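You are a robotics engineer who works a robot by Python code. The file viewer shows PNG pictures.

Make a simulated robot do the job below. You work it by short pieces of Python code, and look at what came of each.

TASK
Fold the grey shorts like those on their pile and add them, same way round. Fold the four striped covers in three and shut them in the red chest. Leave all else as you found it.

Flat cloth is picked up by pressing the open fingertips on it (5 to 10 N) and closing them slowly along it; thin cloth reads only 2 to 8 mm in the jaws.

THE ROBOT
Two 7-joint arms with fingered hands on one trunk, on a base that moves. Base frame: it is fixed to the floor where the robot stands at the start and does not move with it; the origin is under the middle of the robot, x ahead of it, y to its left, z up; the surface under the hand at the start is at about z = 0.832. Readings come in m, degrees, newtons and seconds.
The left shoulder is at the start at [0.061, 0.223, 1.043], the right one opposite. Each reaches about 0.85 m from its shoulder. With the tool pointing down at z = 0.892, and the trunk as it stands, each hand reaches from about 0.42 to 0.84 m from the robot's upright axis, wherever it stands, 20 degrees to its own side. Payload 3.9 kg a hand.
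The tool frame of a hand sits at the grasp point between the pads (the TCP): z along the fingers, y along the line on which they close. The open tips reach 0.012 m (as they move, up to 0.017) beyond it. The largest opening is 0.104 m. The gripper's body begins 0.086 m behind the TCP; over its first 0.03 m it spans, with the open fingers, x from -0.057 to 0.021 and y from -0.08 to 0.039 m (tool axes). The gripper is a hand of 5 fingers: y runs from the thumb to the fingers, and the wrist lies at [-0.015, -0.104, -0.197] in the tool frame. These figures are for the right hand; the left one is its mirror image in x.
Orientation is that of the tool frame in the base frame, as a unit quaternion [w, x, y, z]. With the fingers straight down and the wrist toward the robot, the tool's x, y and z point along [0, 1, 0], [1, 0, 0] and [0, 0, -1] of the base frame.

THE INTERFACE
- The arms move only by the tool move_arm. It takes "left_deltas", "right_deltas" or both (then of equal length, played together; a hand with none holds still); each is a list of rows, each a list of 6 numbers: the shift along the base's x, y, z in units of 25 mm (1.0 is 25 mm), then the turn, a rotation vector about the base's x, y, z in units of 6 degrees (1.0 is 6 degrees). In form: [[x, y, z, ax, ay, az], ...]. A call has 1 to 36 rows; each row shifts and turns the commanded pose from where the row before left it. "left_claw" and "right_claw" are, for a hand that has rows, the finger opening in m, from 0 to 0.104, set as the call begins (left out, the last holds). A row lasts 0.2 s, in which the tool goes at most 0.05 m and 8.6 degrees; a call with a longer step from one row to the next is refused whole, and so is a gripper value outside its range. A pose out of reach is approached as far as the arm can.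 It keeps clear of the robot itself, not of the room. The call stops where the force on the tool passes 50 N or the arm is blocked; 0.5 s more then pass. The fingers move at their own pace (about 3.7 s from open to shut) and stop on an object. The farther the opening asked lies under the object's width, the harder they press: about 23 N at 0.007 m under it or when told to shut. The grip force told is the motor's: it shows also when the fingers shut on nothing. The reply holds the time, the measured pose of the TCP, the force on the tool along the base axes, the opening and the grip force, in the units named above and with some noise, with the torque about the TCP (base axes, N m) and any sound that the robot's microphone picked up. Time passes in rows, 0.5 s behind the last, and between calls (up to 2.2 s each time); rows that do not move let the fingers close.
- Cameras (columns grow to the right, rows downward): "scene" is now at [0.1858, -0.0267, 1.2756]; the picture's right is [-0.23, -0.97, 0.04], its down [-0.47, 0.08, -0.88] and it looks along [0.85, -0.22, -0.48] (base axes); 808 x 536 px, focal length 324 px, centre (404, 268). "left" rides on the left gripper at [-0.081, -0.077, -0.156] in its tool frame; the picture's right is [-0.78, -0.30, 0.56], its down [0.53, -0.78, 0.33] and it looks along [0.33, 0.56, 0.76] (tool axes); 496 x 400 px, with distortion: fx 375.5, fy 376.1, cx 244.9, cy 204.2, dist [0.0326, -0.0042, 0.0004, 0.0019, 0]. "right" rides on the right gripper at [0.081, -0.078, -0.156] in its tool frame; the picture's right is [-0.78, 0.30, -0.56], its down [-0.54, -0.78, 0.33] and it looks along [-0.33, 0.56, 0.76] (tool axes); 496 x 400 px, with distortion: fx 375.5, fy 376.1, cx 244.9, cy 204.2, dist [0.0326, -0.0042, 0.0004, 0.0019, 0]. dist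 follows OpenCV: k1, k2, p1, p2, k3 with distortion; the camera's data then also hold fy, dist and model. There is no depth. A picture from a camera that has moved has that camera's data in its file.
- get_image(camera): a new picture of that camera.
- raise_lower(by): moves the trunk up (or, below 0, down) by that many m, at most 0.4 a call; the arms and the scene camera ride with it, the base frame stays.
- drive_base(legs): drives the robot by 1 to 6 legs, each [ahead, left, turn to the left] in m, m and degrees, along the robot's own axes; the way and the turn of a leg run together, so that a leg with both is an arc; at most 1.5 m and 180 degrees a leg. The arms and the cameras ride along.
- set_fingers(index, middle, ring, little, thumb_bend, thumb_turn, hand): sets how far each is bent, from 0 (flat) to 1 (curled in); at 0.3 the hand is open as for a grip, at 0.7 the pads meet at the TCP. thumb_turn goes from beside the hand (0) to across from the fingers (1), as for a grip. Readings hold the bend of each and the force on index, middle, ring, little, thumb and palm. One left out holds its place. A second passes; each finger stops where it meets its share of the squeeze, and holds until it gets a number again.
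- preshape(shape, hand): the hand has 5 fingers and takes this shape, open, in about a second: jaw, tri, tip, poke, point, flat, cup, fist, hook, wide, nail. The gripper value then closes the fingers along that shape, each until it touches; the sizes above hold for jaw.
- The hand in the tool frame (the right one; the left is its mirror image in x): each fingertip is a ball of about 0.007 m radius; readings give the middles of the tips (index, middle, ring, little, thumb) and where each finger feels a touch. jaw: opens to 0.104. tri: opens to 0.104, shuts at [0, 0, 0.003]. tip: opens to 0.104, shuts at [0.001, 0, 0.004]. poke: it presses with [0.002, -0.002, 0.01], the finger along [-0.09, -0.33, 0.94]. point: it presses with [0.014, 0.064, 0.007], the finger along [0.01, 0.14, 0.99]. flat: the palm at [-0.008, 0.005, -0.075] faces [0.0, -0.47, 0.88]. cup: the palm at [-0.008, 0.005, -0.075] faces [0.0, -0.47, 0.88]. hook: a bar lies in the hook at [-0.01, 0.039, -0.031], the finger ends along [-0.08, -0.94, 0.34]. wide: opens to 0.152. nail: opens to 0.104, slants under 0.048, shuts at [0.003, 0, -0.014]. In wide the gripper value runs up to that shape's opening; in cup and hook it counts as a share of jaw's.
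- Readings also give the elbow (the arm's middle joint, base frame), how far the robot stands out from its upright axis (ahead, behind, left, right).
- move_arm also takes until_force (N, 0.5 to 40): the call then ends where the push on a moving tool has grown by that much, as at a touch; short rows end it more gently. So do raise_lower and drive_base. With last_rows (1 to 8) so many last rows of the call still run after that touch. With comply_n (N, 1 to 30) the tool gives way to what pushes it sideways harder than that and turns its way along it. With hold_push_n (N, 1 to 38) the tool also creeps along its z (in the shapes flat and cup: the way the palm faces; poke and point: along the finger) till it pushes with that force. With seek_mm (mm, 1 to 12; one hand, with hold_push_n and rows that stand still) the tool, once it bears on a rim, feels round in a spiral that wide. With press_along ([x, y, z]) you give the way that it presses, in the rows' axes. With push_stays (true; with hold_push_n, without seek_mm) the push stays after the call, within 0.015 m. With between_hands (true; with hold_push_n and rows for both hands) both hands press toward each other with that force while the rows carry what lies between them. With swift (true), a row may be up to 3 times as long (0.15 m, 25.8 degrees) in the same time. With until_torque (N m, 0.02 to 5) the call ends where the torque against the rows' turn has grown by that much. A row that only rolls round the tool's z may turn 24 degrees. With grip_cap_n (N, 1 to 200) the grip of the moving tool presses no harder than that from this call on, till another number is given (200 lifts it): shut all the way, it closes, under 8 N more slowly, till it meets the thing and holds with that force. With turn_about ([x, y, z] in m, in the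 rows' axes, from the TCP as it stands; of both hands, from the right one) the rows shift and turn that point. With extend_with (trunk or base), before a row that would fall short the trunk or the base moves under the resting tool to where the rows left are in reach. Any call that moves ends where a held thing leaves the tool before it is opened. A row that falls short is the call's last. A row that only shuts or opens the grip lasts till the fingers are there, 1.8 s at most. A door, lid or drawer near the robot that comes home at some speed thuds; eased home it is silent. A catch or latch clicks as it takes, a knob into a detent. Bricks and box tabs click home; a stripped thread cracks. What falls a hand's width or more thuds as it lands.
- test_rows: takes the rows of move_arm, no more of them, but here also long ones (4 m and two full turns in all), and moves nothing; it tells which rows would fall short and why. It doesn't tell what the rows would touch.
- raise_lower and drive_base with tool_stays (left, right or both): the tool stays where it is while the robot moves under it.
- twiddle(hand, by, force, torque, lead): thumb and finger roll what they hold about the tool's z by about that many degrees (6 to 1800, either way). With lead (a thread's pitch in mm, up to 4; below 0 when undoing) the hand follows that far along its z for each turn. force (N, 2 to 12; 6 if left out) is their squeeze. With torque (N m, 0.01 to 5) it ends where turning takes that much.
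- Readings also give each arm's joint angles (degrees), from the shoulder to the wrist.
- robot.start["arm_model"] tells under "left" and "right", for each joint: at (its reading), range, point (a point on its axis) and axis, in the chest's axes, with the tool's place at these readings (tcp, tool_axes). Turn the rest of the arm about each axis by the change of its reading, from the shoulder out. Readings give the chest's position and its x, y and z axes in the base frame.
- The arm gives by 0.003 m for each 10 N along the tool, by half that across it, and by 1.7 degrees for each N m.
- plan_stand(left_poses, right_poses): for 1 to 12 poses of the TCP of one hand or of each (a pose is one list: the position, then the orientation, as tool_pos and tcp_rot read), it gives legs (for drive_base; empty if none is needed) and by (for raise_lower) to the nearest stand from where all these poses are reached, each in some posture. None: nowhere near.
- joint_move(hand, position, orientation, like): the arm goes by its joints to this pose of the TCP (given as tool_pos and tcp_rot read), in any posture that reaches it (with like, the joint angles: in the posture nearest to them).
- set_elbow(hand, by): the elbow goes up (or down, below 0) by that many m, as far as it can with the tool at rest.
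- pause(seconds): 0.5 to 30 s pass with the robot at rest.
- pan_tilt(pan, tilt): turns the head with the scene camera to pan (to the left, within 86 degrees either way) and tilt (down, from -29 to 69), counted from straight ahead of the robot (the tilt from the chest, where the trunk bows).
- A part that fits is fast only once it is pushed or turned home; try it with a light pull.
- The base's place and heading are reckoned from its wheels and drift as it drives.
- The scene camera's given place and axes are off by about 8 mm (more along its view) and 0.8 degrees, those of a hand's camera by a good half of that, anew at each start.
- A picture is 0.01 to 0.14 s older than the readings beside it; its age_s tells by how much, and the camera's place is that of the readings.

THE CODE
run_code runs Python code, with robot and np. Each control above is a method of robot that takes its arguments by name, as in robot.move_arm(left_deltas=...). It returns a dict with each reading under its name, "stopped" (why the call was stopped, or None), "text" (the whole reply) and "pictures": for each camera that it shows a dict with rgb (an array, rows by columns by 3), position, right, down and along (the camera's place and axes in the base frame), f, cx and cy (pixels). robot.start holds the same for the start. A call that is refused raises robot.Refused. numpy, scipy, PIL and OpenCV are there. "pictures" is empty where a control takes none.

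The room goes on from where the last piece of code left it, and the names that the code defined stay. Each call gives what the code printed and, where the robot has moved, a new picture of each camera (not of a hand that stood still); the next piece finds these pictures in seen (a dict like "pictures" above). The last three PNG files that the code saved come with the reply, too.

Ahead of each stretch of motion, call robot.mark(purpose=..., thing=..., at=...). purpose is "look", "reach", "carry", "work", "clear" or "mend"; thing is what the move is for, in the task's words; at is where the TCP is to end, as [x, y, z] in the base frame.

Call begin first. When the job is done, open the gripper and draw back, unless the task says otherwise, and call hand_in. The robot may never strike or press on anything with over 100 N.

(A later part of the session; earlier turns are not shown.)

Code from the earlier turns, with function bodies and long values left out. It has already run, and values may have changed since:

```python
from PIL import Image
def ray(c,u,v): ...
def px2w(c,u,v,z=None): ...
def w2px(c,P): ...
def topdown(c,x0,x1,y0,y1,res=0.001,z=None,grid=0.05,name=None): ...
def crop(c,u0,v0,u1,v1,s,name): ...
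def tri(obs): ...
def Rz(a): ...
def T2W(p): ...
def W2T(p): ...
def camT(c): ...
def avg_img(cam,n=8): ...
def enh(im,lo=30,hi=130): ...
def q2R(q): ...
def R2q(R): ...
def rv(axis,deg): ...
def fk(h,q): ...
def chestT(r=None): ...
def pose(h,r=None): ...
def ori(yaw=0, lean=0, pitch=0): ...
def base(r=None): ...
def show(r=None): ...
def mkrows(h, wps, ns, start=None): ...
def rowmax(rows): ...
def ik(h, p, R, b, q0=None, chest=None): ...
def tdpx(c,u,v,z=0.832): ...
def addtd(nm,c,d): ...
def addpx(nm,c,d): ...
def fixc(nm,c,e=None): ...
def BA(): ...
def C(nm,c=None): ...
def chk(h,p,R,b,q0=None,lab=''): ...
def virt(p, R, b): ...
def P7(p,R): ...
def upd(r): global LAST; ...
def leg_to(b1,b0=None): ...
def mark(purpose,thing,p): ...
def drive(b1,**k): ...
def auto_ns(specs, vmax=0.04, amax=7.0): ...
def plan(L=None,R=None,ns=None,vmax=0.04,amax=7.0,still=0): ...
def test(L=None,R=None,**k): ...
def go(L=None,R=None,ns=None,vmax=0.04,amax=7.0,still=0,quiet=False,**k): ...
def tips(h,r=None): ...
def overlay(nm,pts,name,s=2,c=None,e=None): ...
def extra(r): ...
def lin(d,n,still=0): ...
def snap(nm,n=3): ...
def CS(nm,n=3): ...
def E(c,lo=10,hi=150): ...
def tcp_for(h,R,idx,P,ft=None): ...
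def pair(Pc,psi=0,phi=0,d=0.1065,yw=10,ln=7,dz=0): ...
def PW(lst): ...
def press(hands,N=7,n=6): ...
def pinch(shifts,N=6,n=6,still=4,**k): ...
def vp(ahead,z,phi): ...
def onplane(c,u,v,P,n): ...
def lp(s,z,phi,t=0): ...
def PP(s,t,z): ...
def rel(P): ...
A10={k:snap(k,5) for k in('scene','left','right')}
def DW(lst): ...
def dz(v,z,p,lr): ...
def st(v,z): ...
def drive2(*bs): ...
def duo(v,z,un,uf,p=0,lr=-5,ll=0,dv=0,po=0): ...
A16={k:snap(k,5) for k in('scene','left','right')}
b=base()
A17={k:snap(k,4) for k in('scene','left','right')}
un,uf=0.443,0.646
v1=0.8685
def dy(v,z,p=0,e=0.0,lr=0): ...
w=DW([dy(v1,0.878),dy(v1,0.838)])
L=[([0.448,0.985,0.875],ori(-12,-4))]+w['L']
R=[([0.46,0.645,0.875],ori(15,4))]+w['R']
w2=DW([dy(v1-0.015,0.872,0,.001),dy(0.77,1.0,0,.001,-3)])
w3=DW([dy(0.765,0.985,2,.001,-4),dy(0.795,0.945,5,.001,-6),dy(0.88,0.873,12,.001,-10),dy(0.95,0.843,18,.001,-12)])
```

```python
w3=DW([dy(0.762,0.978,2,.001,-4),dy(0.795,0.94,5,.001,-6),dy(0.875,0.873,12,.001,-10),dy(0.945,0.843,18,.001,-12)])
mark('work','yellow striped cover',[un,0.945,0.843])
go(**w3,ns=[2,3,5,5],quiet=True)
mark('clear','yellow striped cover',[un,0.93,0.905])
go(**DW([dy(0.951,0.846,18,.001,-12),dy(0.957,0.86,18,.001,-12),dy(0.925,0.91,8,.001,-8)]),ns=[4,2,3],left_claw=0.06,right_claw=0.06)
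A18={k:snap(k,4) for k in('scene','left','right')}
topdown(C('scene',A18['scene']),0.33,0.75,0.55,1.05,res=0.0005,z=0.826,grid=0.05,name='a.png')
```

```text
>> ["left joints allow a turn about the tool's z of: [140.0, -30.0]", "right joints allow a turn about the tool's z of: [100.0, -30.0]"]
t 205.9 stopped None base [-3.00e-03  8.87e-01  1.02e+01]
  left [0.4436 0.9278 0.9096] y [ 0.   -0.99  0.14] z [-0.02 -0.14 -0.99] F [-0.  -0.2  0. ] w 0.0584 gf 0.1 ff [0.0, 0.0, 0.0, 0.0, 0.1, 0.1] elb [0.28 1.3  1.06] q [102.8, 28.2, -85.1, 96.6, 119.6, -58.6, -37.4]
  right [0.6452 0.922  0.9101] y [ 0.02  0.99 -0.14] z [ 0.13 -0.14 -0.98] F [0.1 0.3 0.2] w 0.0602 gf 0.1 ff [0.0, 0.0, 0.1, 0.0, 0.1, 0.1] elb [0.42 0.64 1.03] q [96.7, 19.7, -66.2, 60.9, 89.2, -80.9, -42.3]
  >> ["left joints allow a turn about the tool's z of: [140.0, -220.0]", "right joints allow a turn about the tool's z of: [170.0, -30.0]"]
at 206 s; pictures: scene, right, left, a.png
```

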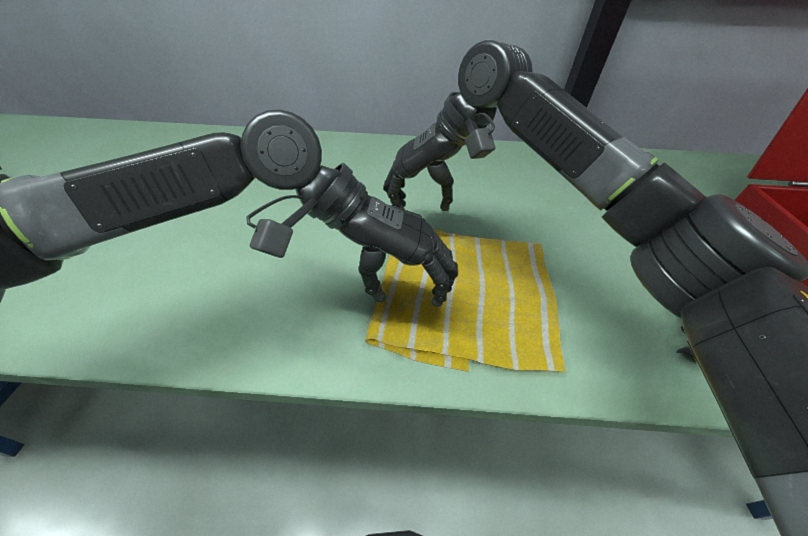

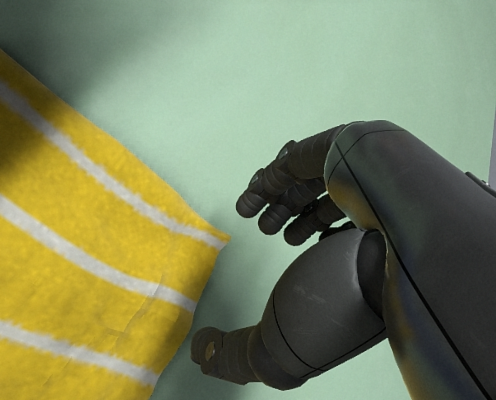

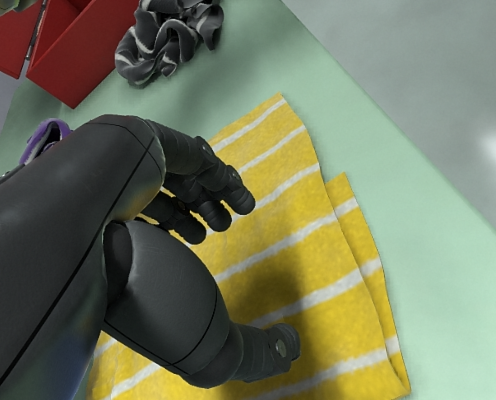

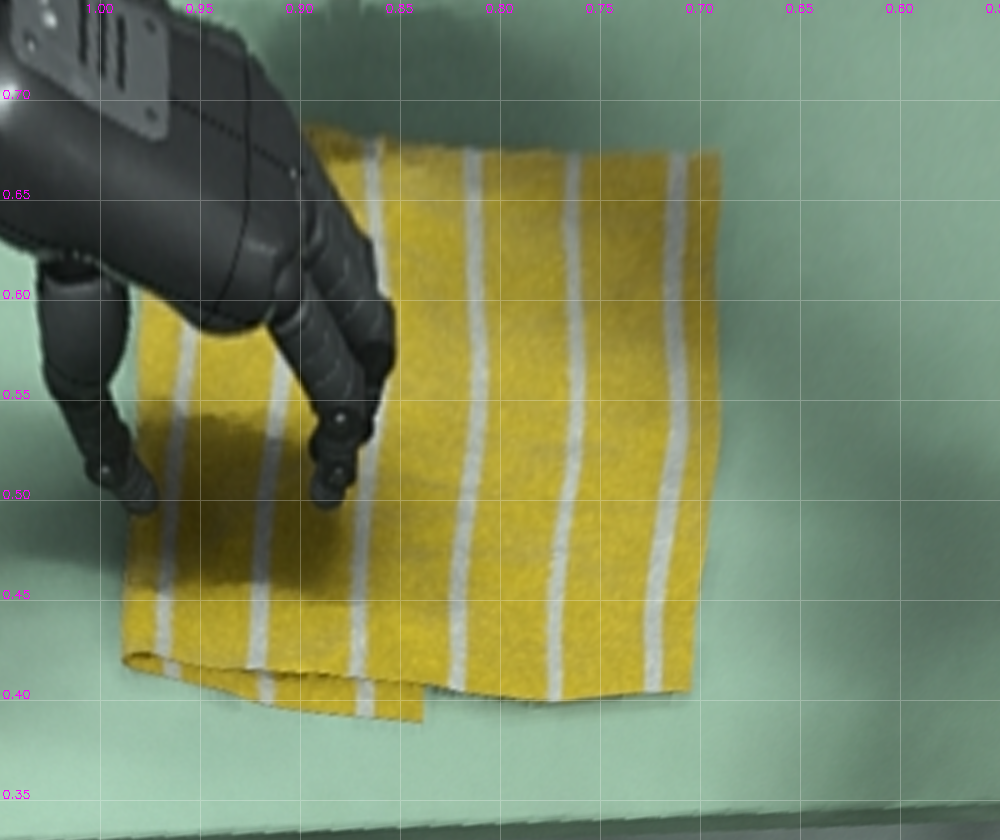

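```python
un,uf=0.436,0.638; v2=0.839
def dy(v,z,p=0,e=0.0,lr=0,du=0,dv=0.006): return dict(v=v,z=z,un=un+e+du,uf=uf-e+du,p=p,lr=lr,ll=-1,dv=dv)
mark('reach','yellow striped cover',[un,v2,0.833])
go(**DW([dy(v2+0.01,0.875),dy(v2,0.839)]),ns=[4,3],quiet=True)
press(['left','right'],9,5)
mark('work','yellow striped cover',[un,v2,0.833])
pinch({'left':[0,0,0],'right':[0,0,0]},N=9,n=6,still=3)
mark('carry','yellow striped cover',[un,v2,0.93])
r=go(**DW([dy(v2,0.865,0,.0005),dy(v2,0.935,0,.0005,-2)]),ns=[2,3])
crop(E(snap('left',3),0,220),200,190,430,400,4,'b.png')
```

```text
>> ["left joints allow a turn about the tool's z of: [110.0, -160.0]", "right joints allow a turn about the tool's z of: [200.0, -40.0]"]
t 210.0 stopped None base [-3.00e-03  8.87e-01  1.02e+01]
  left [0.4362 0.8445 0.8322] y [-0. -1. -0.] z [-0.01  0.   -1.  ] F [-0.1  0.7 11.6] w 0.0612 gf 0.0 ff [0.0, 0.0, 0.0, 0.1, 0.0, 0.1] elb [0.33 1.22 1.06] q [102.5, 12.2, -95.4, 91.7, 108.7, -51.4, -27.0]
  right [0.639  0.8341 0.8325] y [0.   1.   0.01] z [ 0.01  0.01 -1.  ] F [ 0.8 -0.4 10.6] w 0.0608 gf 0.0 ff [0.0, 0.0, 0.0, 0.0, 0.0, 0.1] elb [0.4  0.57 0.98] q [84.4, 32.2, -61.0, 63.4, 98.3, -78.6, -54.2]
  >> ['left_mean force: [0.0, 0.02, 6.56]', 'right_mean force: [0.45, 0.02, 5.68]']
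t 214.8 stopped None base [-3.00e-03  8.87e-01  1.02e+01]
  left [0.4367 0.8441 0.8321] y [-0. -1.  0.] z [-0.01 -0.   -1.  ] F [ 0.9 -0.9  9.3] w 0.0 gf 23.2 ff [0.0, 0.1, 0.0, 0.1, 0.0, 0.0] elb [0.33 1.22 1.05] q [102.2, 12.4, -95.1, 91.9, 108.5, -51.3, -27.2]
  right [0.6389 0.8344 0.8331] y [0. 1. 0.] z [ 0.01  0.   -1.  ] F [-0.2  0.   8.2] w 0.0 gf 23.5 ff [0.1, 0.0, 0.0, 0.1, 0.0, 0.0] elb [0.4  0.57 0.98] q [84.7, 32.0, -61.0, 63.3, 98.1, -79.0, -53.9]
  >> ['left_mean force: [0.47, -1.0, 8.7]', 'right_mean force: [-0.29, 0.43, 8.85]']
t 216.5 stopped None base [-3.00e-03  8.87e-01  1.02e+01]
  left [0.4366 0.8457 0.9304] y [ 0.01 -1.   -0.  ] z [-0.03  0.   -1.  ] F [ 0.3 -0.2 -0.3] w 0.0 gf 23.5 ff [0.0, 0.0, 0.0, 0.0, 0.0, 0.0] elb [0.32 1.22 1.1 ] q [110.9, 12.3, -88.4, 89.9, 116.5, -60.2, -24.9]
  right [0.6371 0.8316 0.9296] y [-0.  1. -0.] z [ 0.03 -0.   -1.  ] F [-0.2  0.2  0. ] w 0.0 gf 22.6 ff [0.0, 0.0, 0.0, 0.0, 0.0, 0.1] elb [0.41 0.57 1.02] q [93.7, 31.7, -58.6, 63.8, 99.2, -87.0, -49.0]
  >> ["left joints allow a turn about the tool's z of: [90.0, -130.0]", "right joints allow a turn about the tool's z of: [200.0, -40.0]"]
at 216 s; pictures: scene, right, left, b.png
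```

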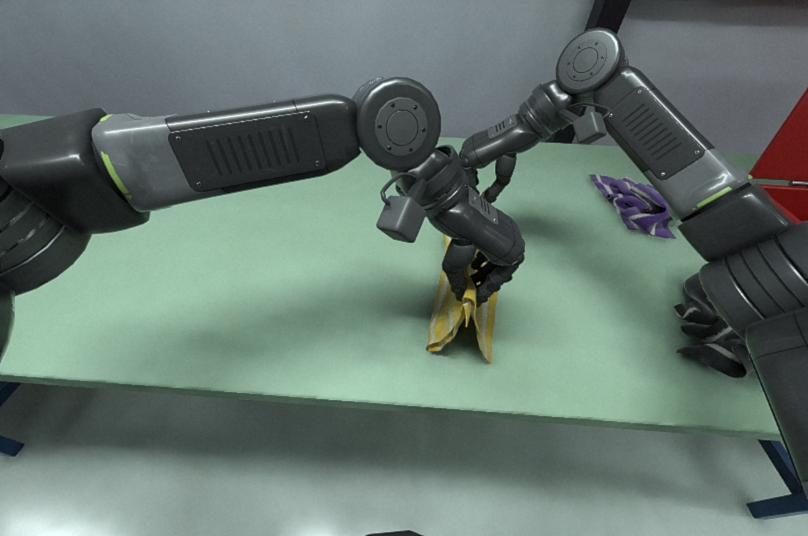

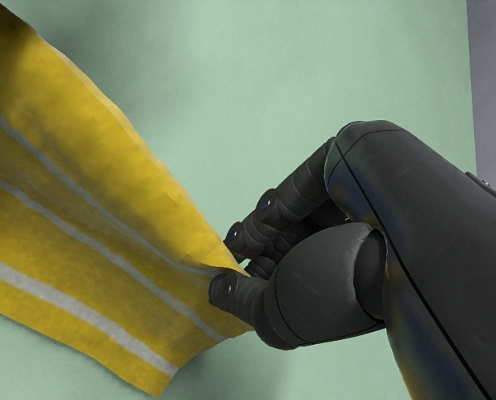

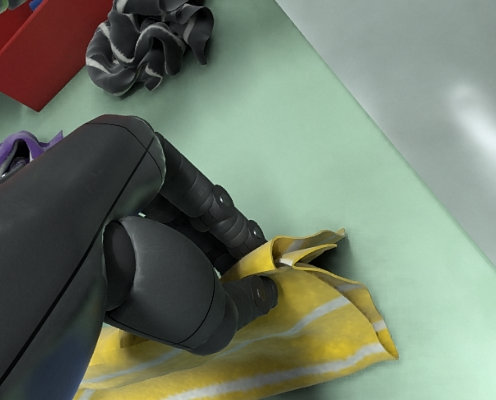

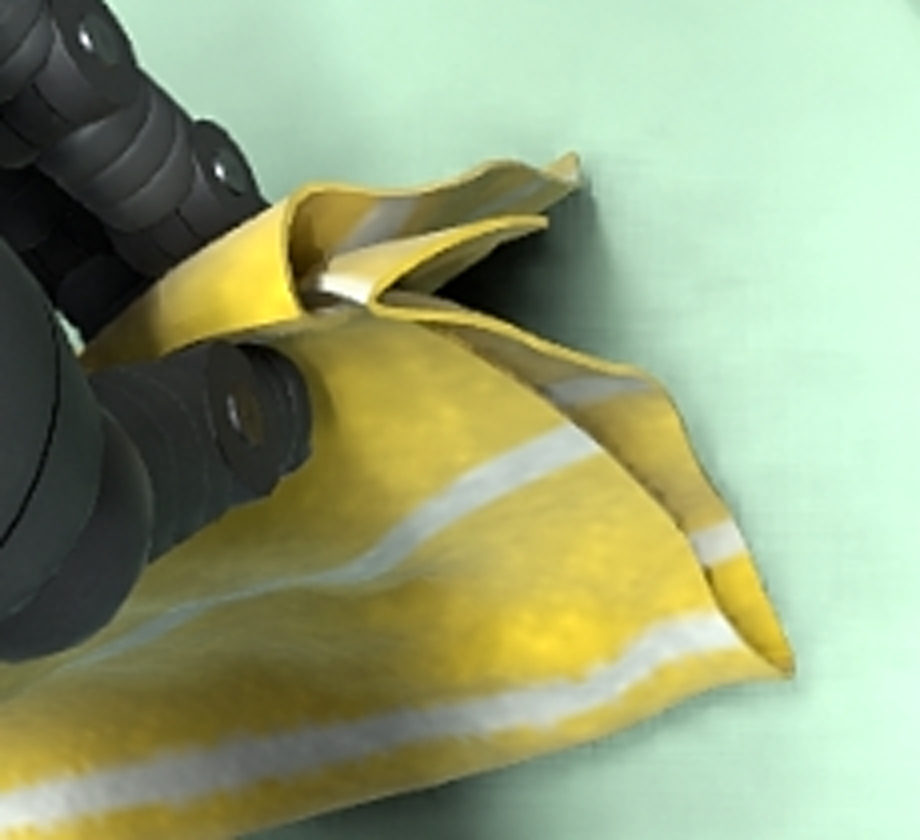

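```python
mark('carry','yellow striped cover',[un,0.82,1.10])
go(**DW([dy(0.83,1.03,0,.0005,-5),dy(0.815,1.10,0,.0005,-9,dv=0.0)]),ns=[3,3],quiet=True)
mark('carry','yellow striped cover',[0.503,0.05,1.10])
drive((0.07,0.15,7.5)); show()
A19={k:snap(k,4) for k in('scene','left','right')}
a=topdown(C('scene',A19['scene']),0.35,0.9,-0.35,0.45,res=0.001,z=0.918,grid=0.05)
b=topdown(C('scene',A19['scene']),0.35,0.9,-0.35,0.45,res=0.001,z=0.838,grid=0.05)
Image.fromarray(np.vstack([a,b])).save('a.png')
```

```text
>> ["left joints allow a turn about the tool's z of: [50.0, -110.0]", "right joints allow a turn about the tool's z of: [110.0, -20.0]"]
t 222.6 stopped None base [0.064 0.156 7.3  ]
  left [0.4973 0.0609 1.0989] y [-0.05 -1.   -0.01] z [-0.02  0.01 -1.  ] F [ 0.4 -0.7 -0.2] w 0.0 gf 23.0 ff [0.0, 0.0, 0.0, 0.0, 0.0, 0.0] elb [0.39 0.42 1.19] q [125.6, 2.6, -78.0, 69.5, 127.5, -77.1, -25.5]
  right [0.6985 0.0508 1.0987] y [0.05 1.   0.  ] z [ 0.15 -0.01 -0.99] F [-0.4  0.  -0.2] w 0.0 gf 23.2 ff [0.0, 0.0, 0.1, 0.1, 0.0, 0.0] elb [ 0.45 -0.16  1.12] q [112.6, 27.3, -56.3, 52.7, 99.3, -97.9, -49.1]
at 224 s; pictures: scene, right, left, a.png
```

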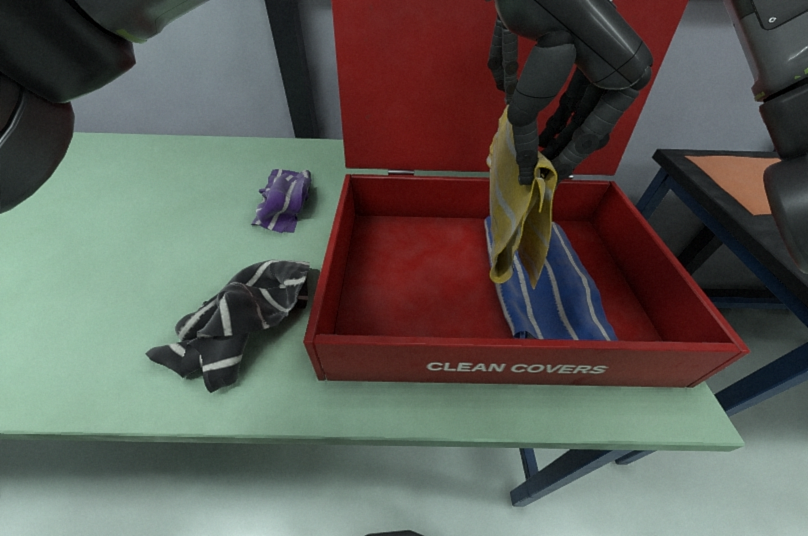

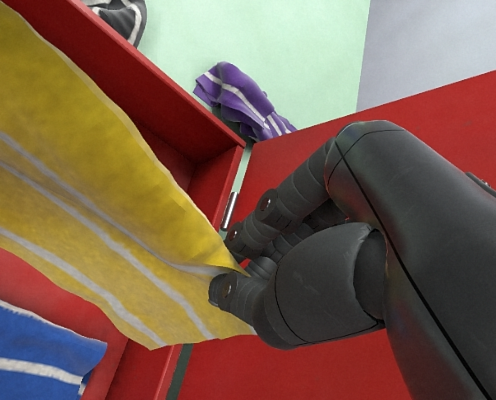

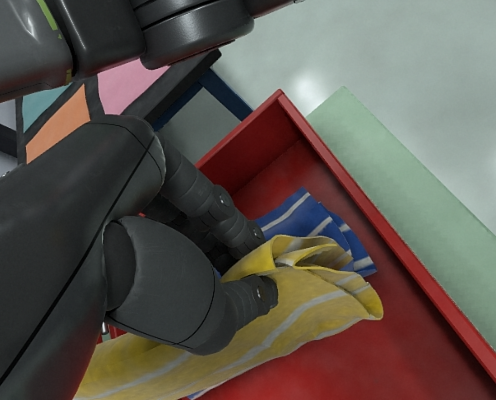

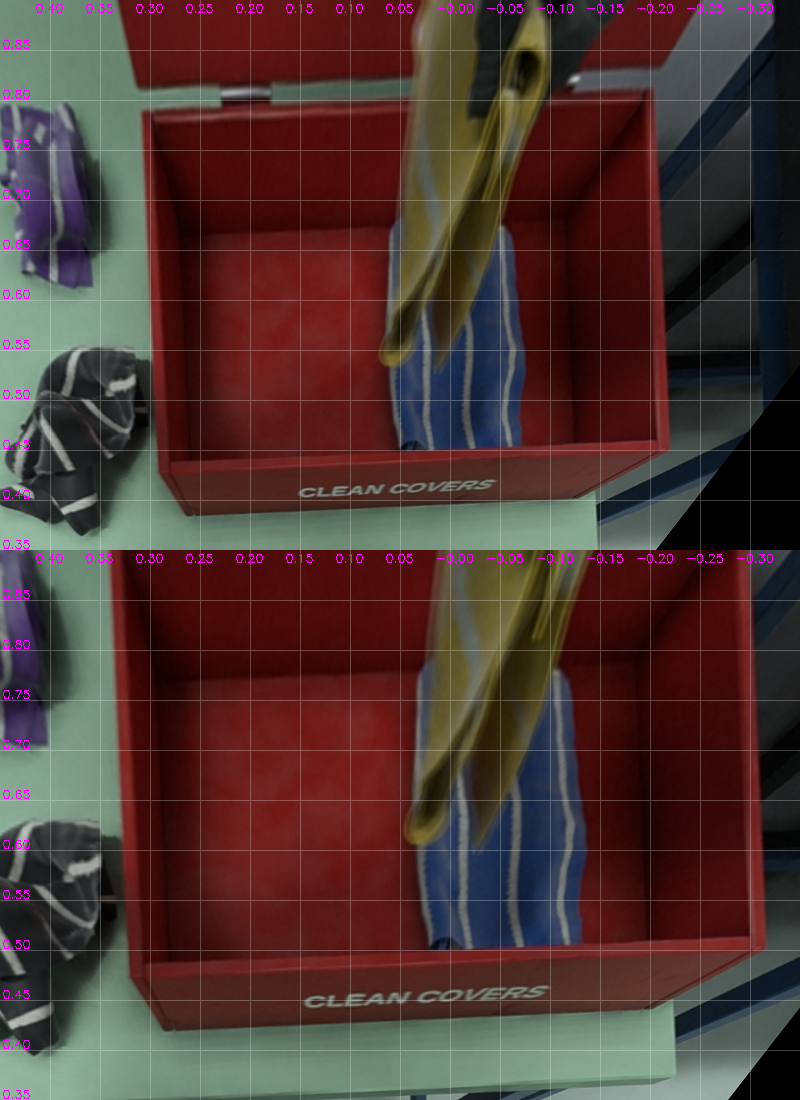

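```python
a_,b_=0.505,0.706
def dc(v,z,pl,pr,lr=-13,dv=-0.0045): return ([a_,v+dv,z],ori(-87.5,-1,pl)),([b_,v-dv,z],ori(92.5,lr,-pr))
def LR(lst): return dict(L=[x[0] for x in lst],R=[x[1] for x in lst])
w=LR([dc(0.056,1.0,0,0),dc(0.058,0.968,1,2),dc(0.085,0.932,2,5),dc(0.14,0.88,4,10)])
w2=LR([dc(0.188,0.855,5,15)])
test(L=w['L']+w2['L'],R=w['R']+w2['R'])
mark('carry','yellow striped cover',[a_,0.184,0.855])
go(**w,ns=[4,2,3,4],quiet=True)
go(**w2,ns=[4],until_force=6)
```

```text
TEST every row is in reach
left fingertips at the last pose, as now bent (base frame): [[0.53, -0.018, 0.851], [0.547, -0.024, 0.851], [0.563, -0.027, 0.854], [0.576, -0.032, 0.867], [0.542, -0.005, 0.852]]
right fingertips at the last pose, as now bent (base frame): [[0.722, -0.08, 0.848], [0.738, -0.089, 0.854], [0.751, -0.093, 0.861], [0.764, -0.094, 0.876], [0.721, -0.096, 0.855]]
  >> ["left joints allow a turn about the tool's z of: [100.0, -190.0]", "right joints allow a turn about the tool's z of: [80.0, -50.0]"]
t 231.8 stopped None base [0.06  0.157 7.4  ]
  left [0.5044 0.1834 0.8547] y [ 0.05 -0.99  0.09] z [-0.01 -0.09 -1.  ] F [ 0.5 -0.4  0.5] w 0.0 gf 22.7 ff [0.0, 0.0, 0.0, 0.0, 0.1, 0.0] elb [0.36 0.57 1.05] q [102.3, 30.4, -92.5, 102.2, 111.9, -50.1, -30.3]
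  right [0.7058 0.1923 0.8555] y [ 0.02  0.97 -0.25] z [ 0.23 -0.25 -0.94] F [-0.5  0.4  0.4] w 0.0 gf 23.0 ff [0.0, 0.0, 0.0, 0.1, 0.0, 0.1] elb [ 0.47 -0.08  1.01] q [93.2, 15.1, -70.0, 63.3, 80.1, -77.7, -42.5]
  >> ["left joints allow a turn about the tool's z of: [90.0, -180.0]", "right joints allow a turn about the tool's z of: [80.0, -30.0]"]
at 232 s; pictures: scene, right, left
```

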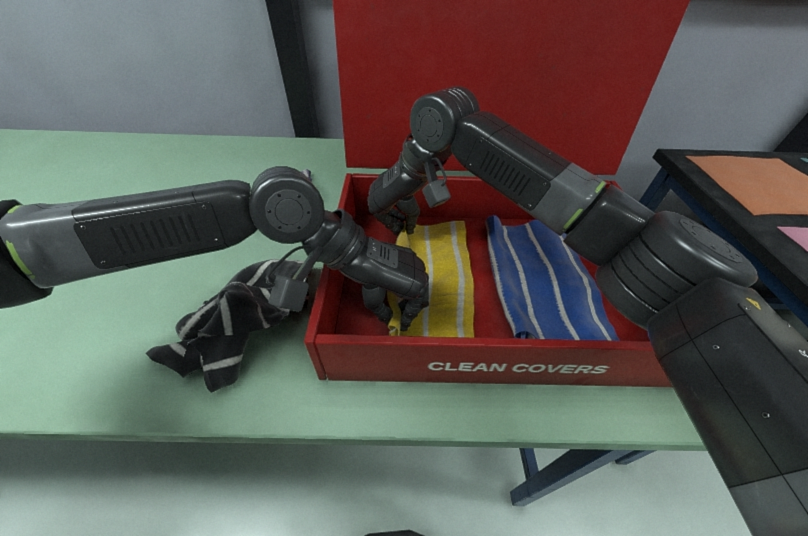

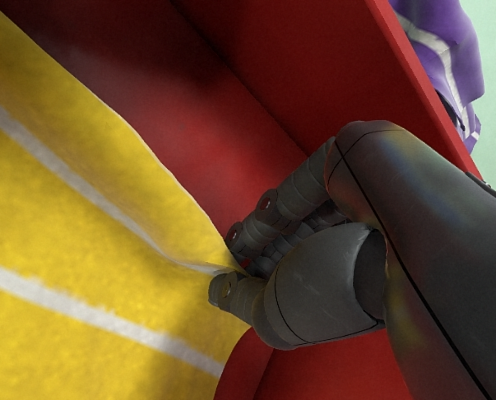

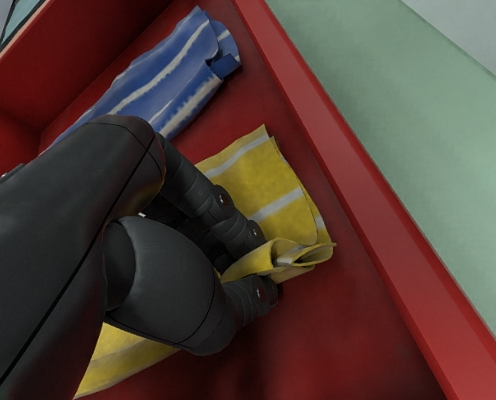

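```python
mark('clear','yellow striped cover',[a_,0.2,1.0])
w=LR([dc(0.193,0.862,5,15),dc(0.199,0.885,5,15)]); w['L'].append(([0.495,0.26,1.01],ori(-85,0,3))); w['R'].append(([0.675,0.19,1.01],ori(88,-16,-5)))
go(**w,ns=[4,3,4],left_claw=0.04,right_claw=0.04)
A20={k:snap(k,5) for k in('scene','left','right')}
cl,cr,cs=[C(k,A20[k]) for k in('left','right','scene')]
a=topdown(cl,0.42,0.82,0.0,0.3,res=0.0005,z=0.84,grid=0.025)
b=topdown(cs,0.42,0.82,0.0,0.3,res=0.0005,z=0.842,grid=0.025)
Image.fromarray(np.hstack([a,b])).save('a.png')
```

```text
t 234.6 stopped None base [0.06  0.157 7.4  ]
  left [0.4945 0.26   1.0102] y [ 0.09 -0.99  0.05] z [ 0.   -0.05 -1.  ] F [ 0.1 -0.4 -0.3] w 0.0404 gf 0.1 ff [0.1, 0.0, 0.1, 0.0, 0.0, 0.0] elb [0.32 0.61 1.12] q [116.5, 39.2, -82.9, 100.3, 125.1, -69.2, -29.4]
  right [0.6744 0.1901 1.0102] y [ 0.06  0.99 -0.09] z [ 0.27 -0.1  -0.96] F [-0.2  0.6 -0.1] w 0.0398 gf 0.0 ff [0.0, 0.1, 0.0, 0.0, 0.0, 0.0] elb [ 0.47 -0.11  1.07] q [103.2, 20.0, -61.7, 72.1, 86.7, -83.7, -33.3]
  >> ["left joints allow a turn about the tool's z of: [130.0, -220.0]", "right joints allow a turn about the tool's z of: [130.0, -50.0]"]
at 235 s; pictures: scene, right, left, a.png
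```

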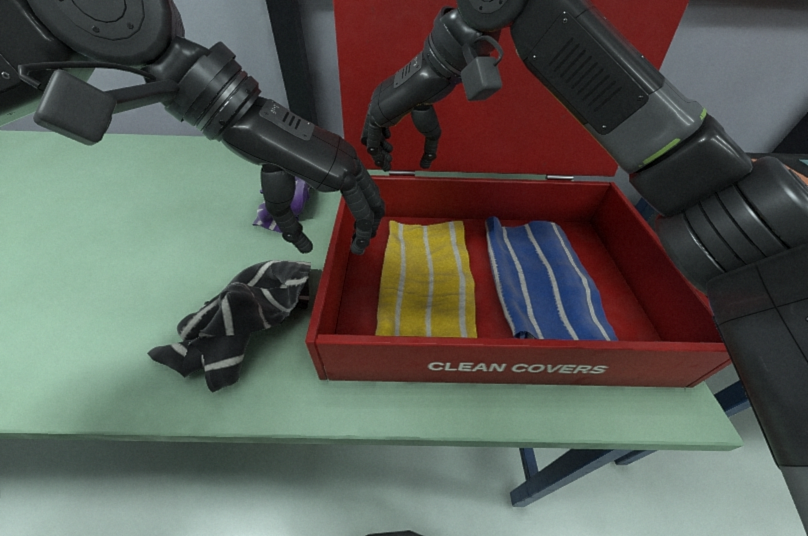

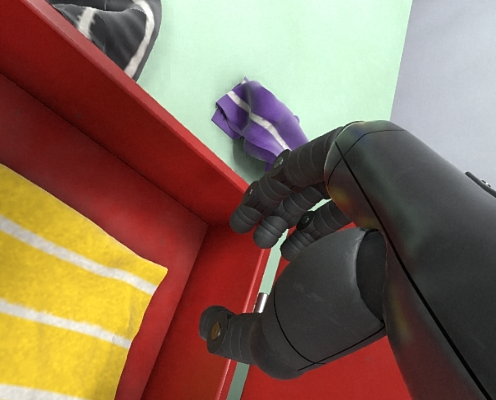

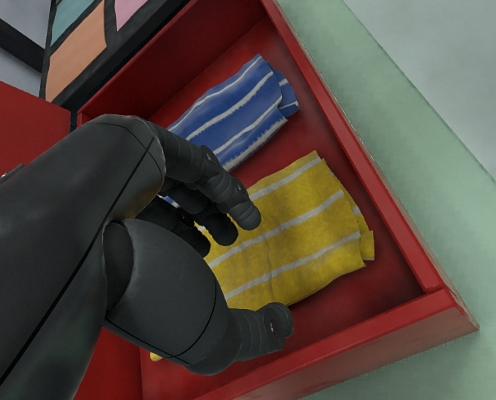

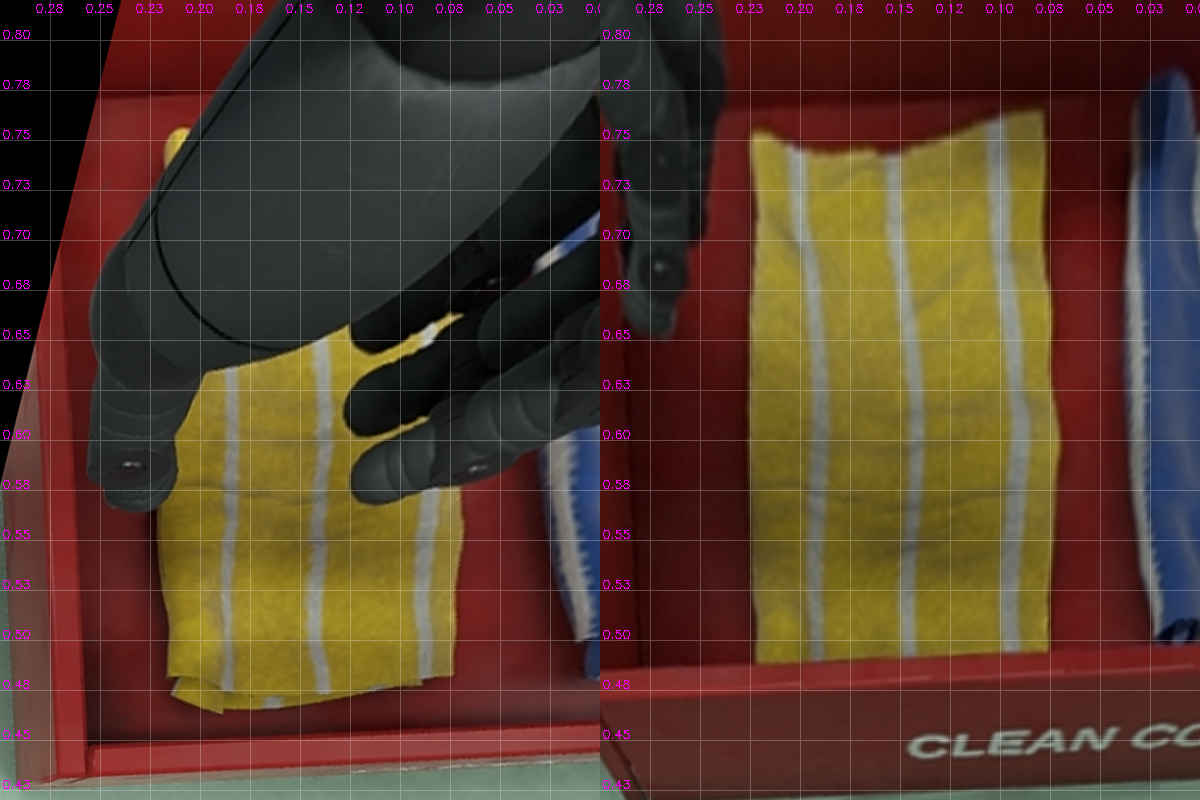

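```python
def gam(c,g=0.6,hi=200):
    d=dict(c); d['rgb']=(np.clip(c['rgb']/hi,0,1)**g*255).astype(np.uint8); return d
sc=snap('scene',10); A20['scene']=sc
crop(gam(sc,0.7,170),135,245,325,405,6,'a.png')
crop(gam(A10['scene'],0.7,170),570,250,720,400,7,'b.png')
crop(gam(A16['left'],0.8,200),140,50,280,180,7,'c.png')
```

```text
at 235 s; pictures: a.png, b.png, c.png
```

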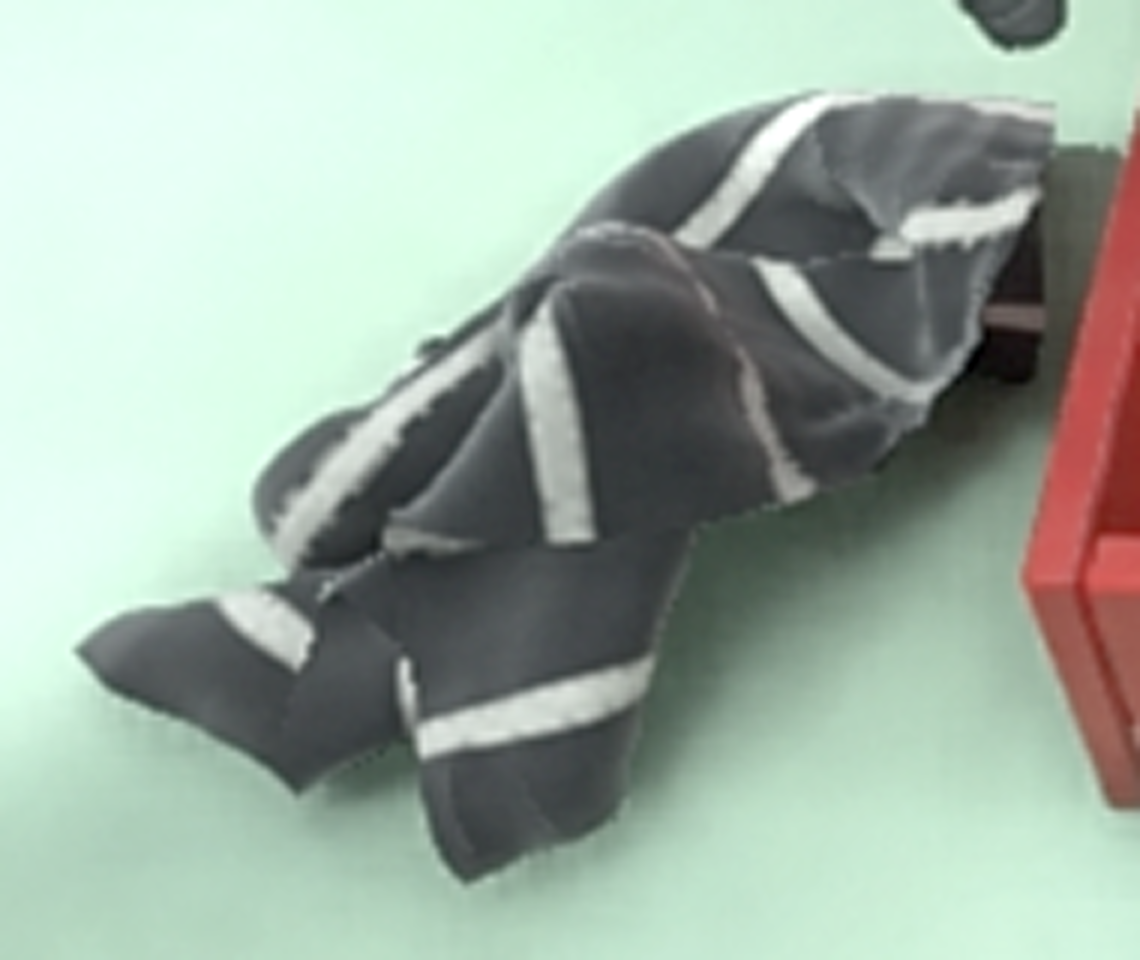

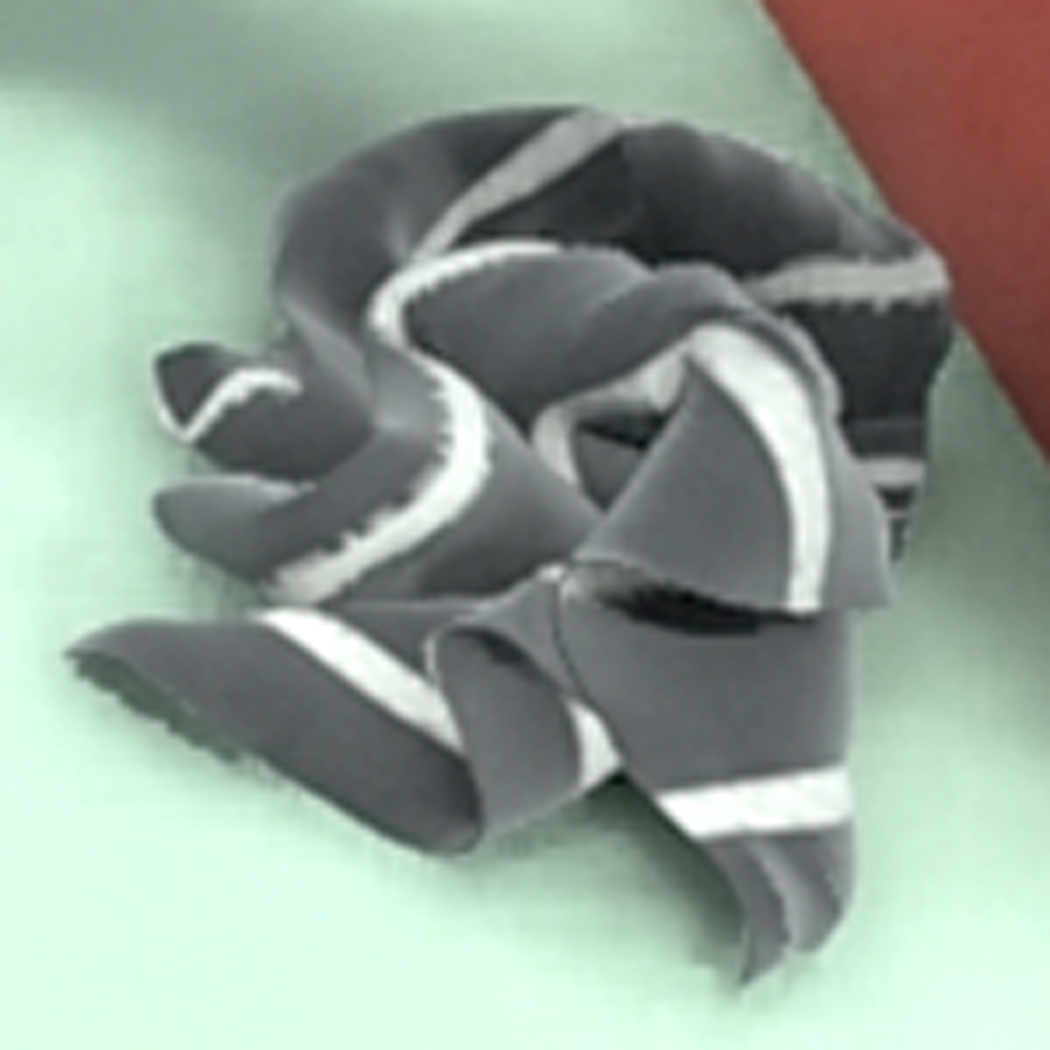

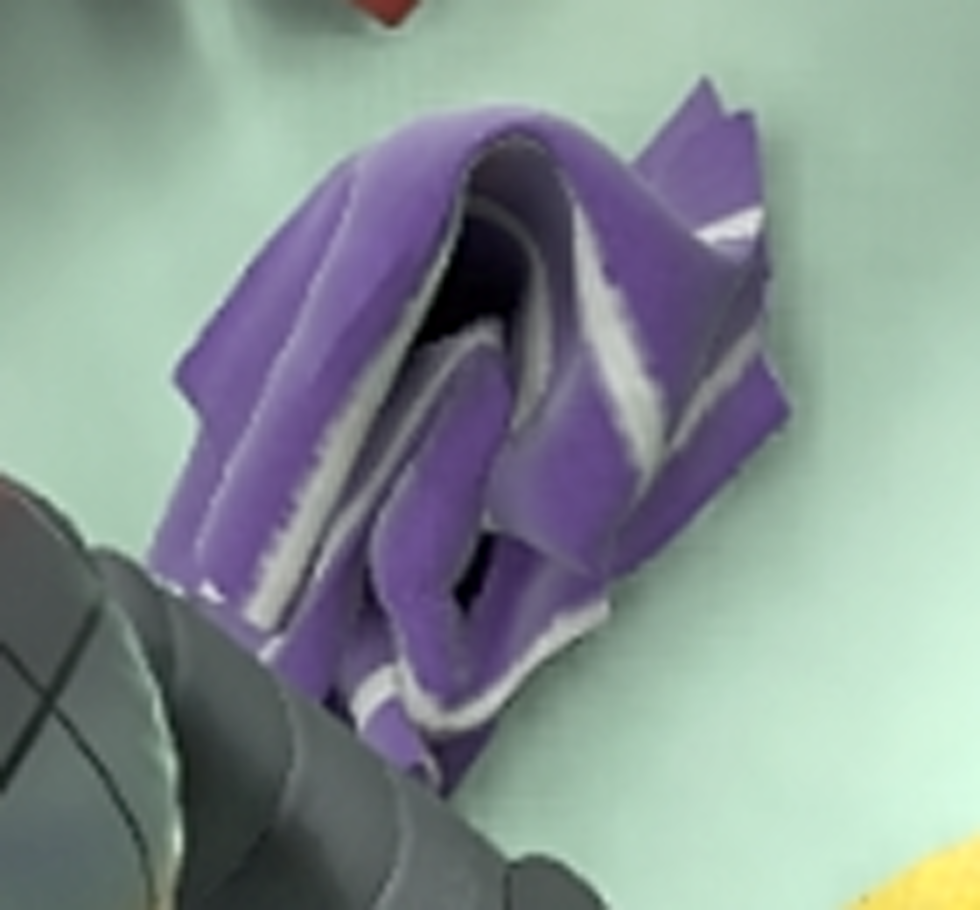

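```python
mark('reach','black striped cover',[0.43,0.63,1.01])
drive((-0.02,0.62,-4)); show()
A21={k:snap(k,4) for k in('scene','left','right')}
L=[([0.445,0.56,0.945],ori(-55,0,0))]; R=[([0.46,0.25,1.03],ori(45,-5,5))]
test(L=L,R=R,vmax=0.035)
mark('reach','black striped cover',L[0][0])
go(L=L,R=R,vmax=0.035,left_claw=0.05)
A22={k:snap(k,6) for k in('scene','left','right')}
topdown(gam(C('scene',A22['scene']),0.7,170),0.35,0.7,0.28,0.68,res=0.0004,z=0.824,grid=0.025,name='a.png')
topdown(gam(C('left',A22['left']),0.7,190),0.35,0.7,0.28,0.68,res=0.0004,z=0.824,grid=0.025,name='b.png')
```

```text
t 238.0 stopped None base [-0.022  0.62  -3.8  ]
  left [0.4275 0.6386 1.01  ] y [-0.11 -0.99  0.05] z [-0.01 -0.05 -1.  ] F [-0.  -0.2  0. ] w 0.0404 gf 0.0 ff [0.0, 0.0, 0.0, 0.1, 0.0, 0.1] elb [0.32 1.01 1.12] q [116.5, 39.1, -82.9, 100.4, 125.0, -69.2, -29.3]
  right [0.5904 0.5351 1.0099] y [ 0.25  0.96 -0.09] z [ 0.24 -0.15 -0.96] F [-0.2  0.2  0.2] w 0.0398 gf 0.2 ff [0.1, 0.0, 0.0, 0.0, 0.0, 0.0] elb [0.33 0.28 1.07] q [103.2, 20.0, -61.7, 72.2, 86.7, -83.8, -33.2]
TEST every row is in reach
left fingertips at the last pose, as now bent (base frame): [[0.622, 0.325, 0.942], [0.639, 0.329, 0.942], [0.656, 0.332, 0.946], [0.67, 0.333, 0.958], [0.616, 0.38, 0.943]]
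right fingertips at the last pose, as now bent (base frame): [[0.543, 0.076, 1.027], [0.55, 0.061, 1.029], [0.556, 0.045, 1.034], [0.563, 0.033, 1.048], [0.495, 0.049, 1.024]]
t 241.3 stopped None base [-0.022  0.62  -3.8  ]
  left [0.4452 0.5609 0.9449] y [ 0.57 -0.82 -0.  ] z [-0. -0. -1.] F [ 0.  -0.3  0. ] w 0.0492 gf 0.1 ff [0.1, 0.0, 0.0, 0.0, 0.0, 0.0] elb [0.34 0.95 1.17] q [124.5, 27.4, -100.7, 109.3, 90.3, -52.1, 35.6]
  right [0.4601 0.2515 1.0299] y [0.7  0.71 0.09] z [ 0.12  0.   -0.99] F [-0.  -0.2  0. ] w 0.0398 gf 0.0 ff [0.0, 0.0, 0.0, 0.1, 0.1, 0.0] elb [0.14 0.09 1.04] q [91.3, 68.2, -45.6, 97.1, 101.5, -85.1, -19.6]
  >> ["left joints allow a turn about the tool's z of: [170.0, -160.0]", "right joints allow a turn about the tool's z of: [200.0, -120.0]"]
at 241 s; pictures: scene, right, left, a.png, b.png
```

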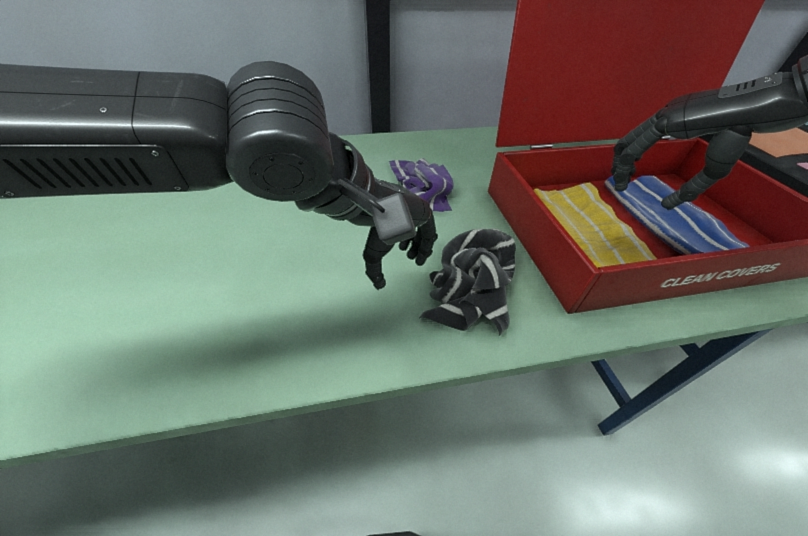

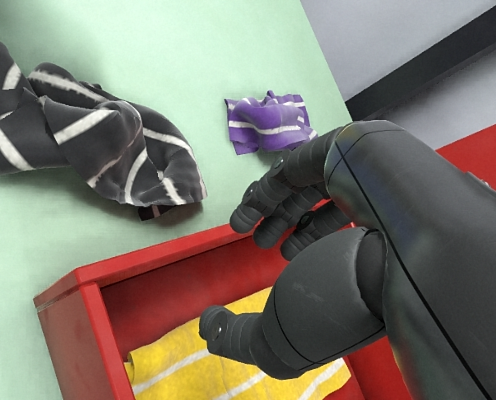

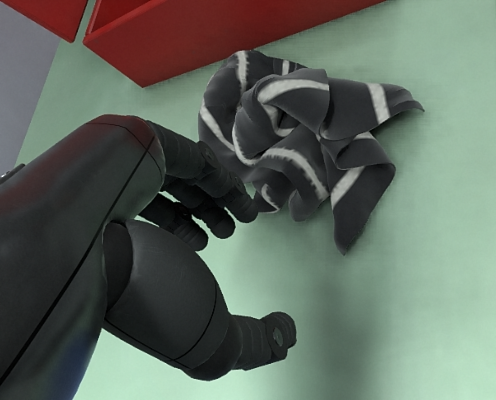

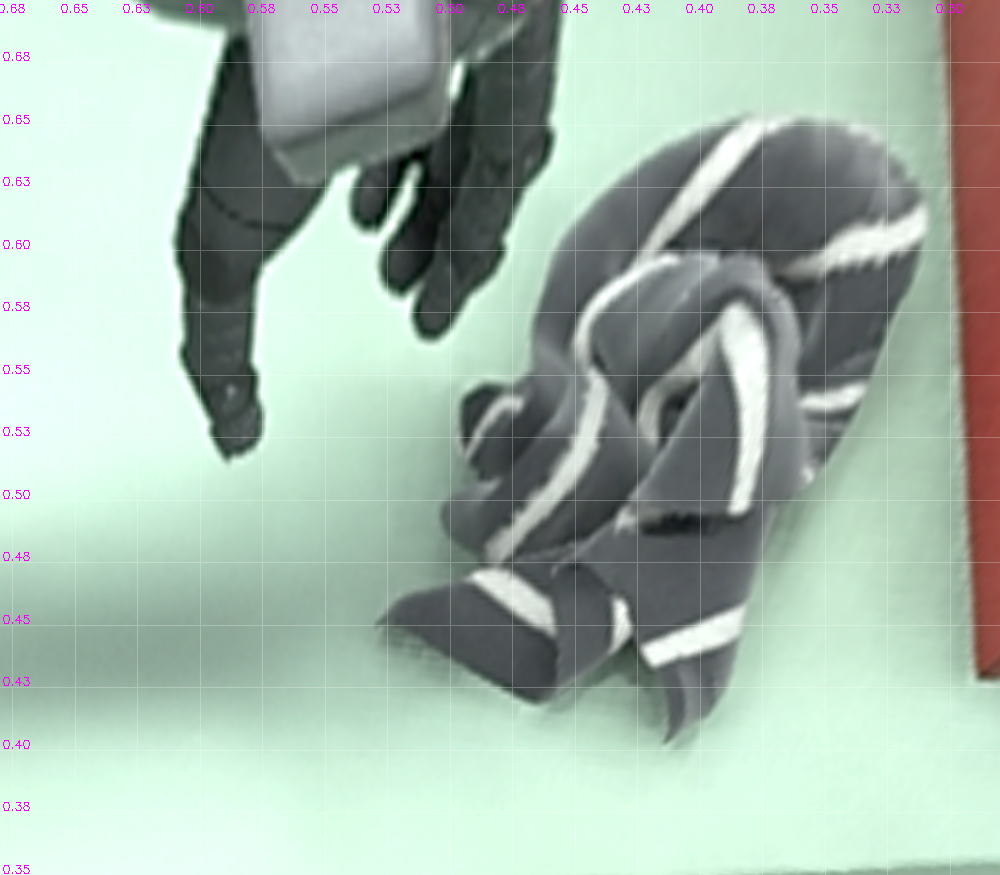

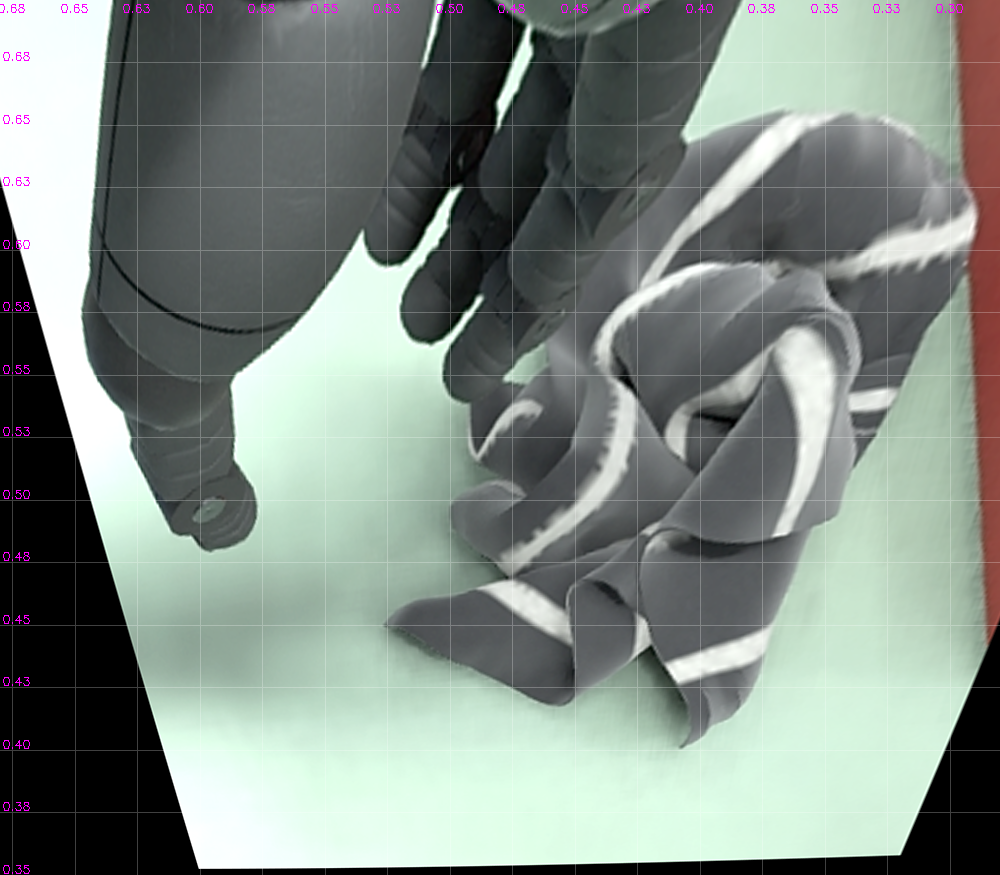

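```python
crop(gam(A22['left'],0.7,190),240,50,440,270,5,'a.png')
crop(gam(A22['scene'],0.7,170),410,255,520,345,9,'b.png')
cs,cl=C('scene',A22['scene']),C('left',A22['left'])
def tdp(c,x,y): return w2px(c,[0.7-y*0.0004,0.68-x*0.0004,0.824])
for n,(a,b) in dict(C1=((380,624),(386,626)),bend=((542,702),(560,705)),tip=((668,744),(682,747)),stripeL=((478,575),(484,585)),stripeF=((645,655),(672,672)),stripeF2=((745,618),(768,642)),ridge=((560,568),(575,588)),top=((735,305),(790,332))).items():
    P,e=tri([(cs,*tdp(cs,*a)),(cl,*tdp(cl,*b))]); print(n,np.round(P,3),e)
```

```text
C1 [0.448 0.528 0.828] [array([ 0.7, -0.2]), array([0.1, 1.5])]
bend [0.413 0.465 0.837] [array([ 1.5, -1.1]), array([1.4, 3.6])]
tip [0.398 0.416 0.834] [array([ 0.9, -0.9]), array([1.2, 2.2])]
stripeL [0.458 0.493 0.841] [array([ 0.3, -0.2]), array([0.2, 0.8])]
stripeF [0.419 0.433 0.856] [array([ 1.1, -1.2]), array([1.7, 2.9])]
stripeF2 [0.429 0.399 0.859] [array([ 0.2, -0.3]), array([0.5, 0.7])]
ridge [0.449 0.467 0.857] [array([ 0.4, -0.4]), array([0.5, 1.2])]
top [0.502 0.426 0.902] [array([ 0.1, -0.4]), array([0.6, 0.5])]
at 241 s; pictures: a.png, b.png
```

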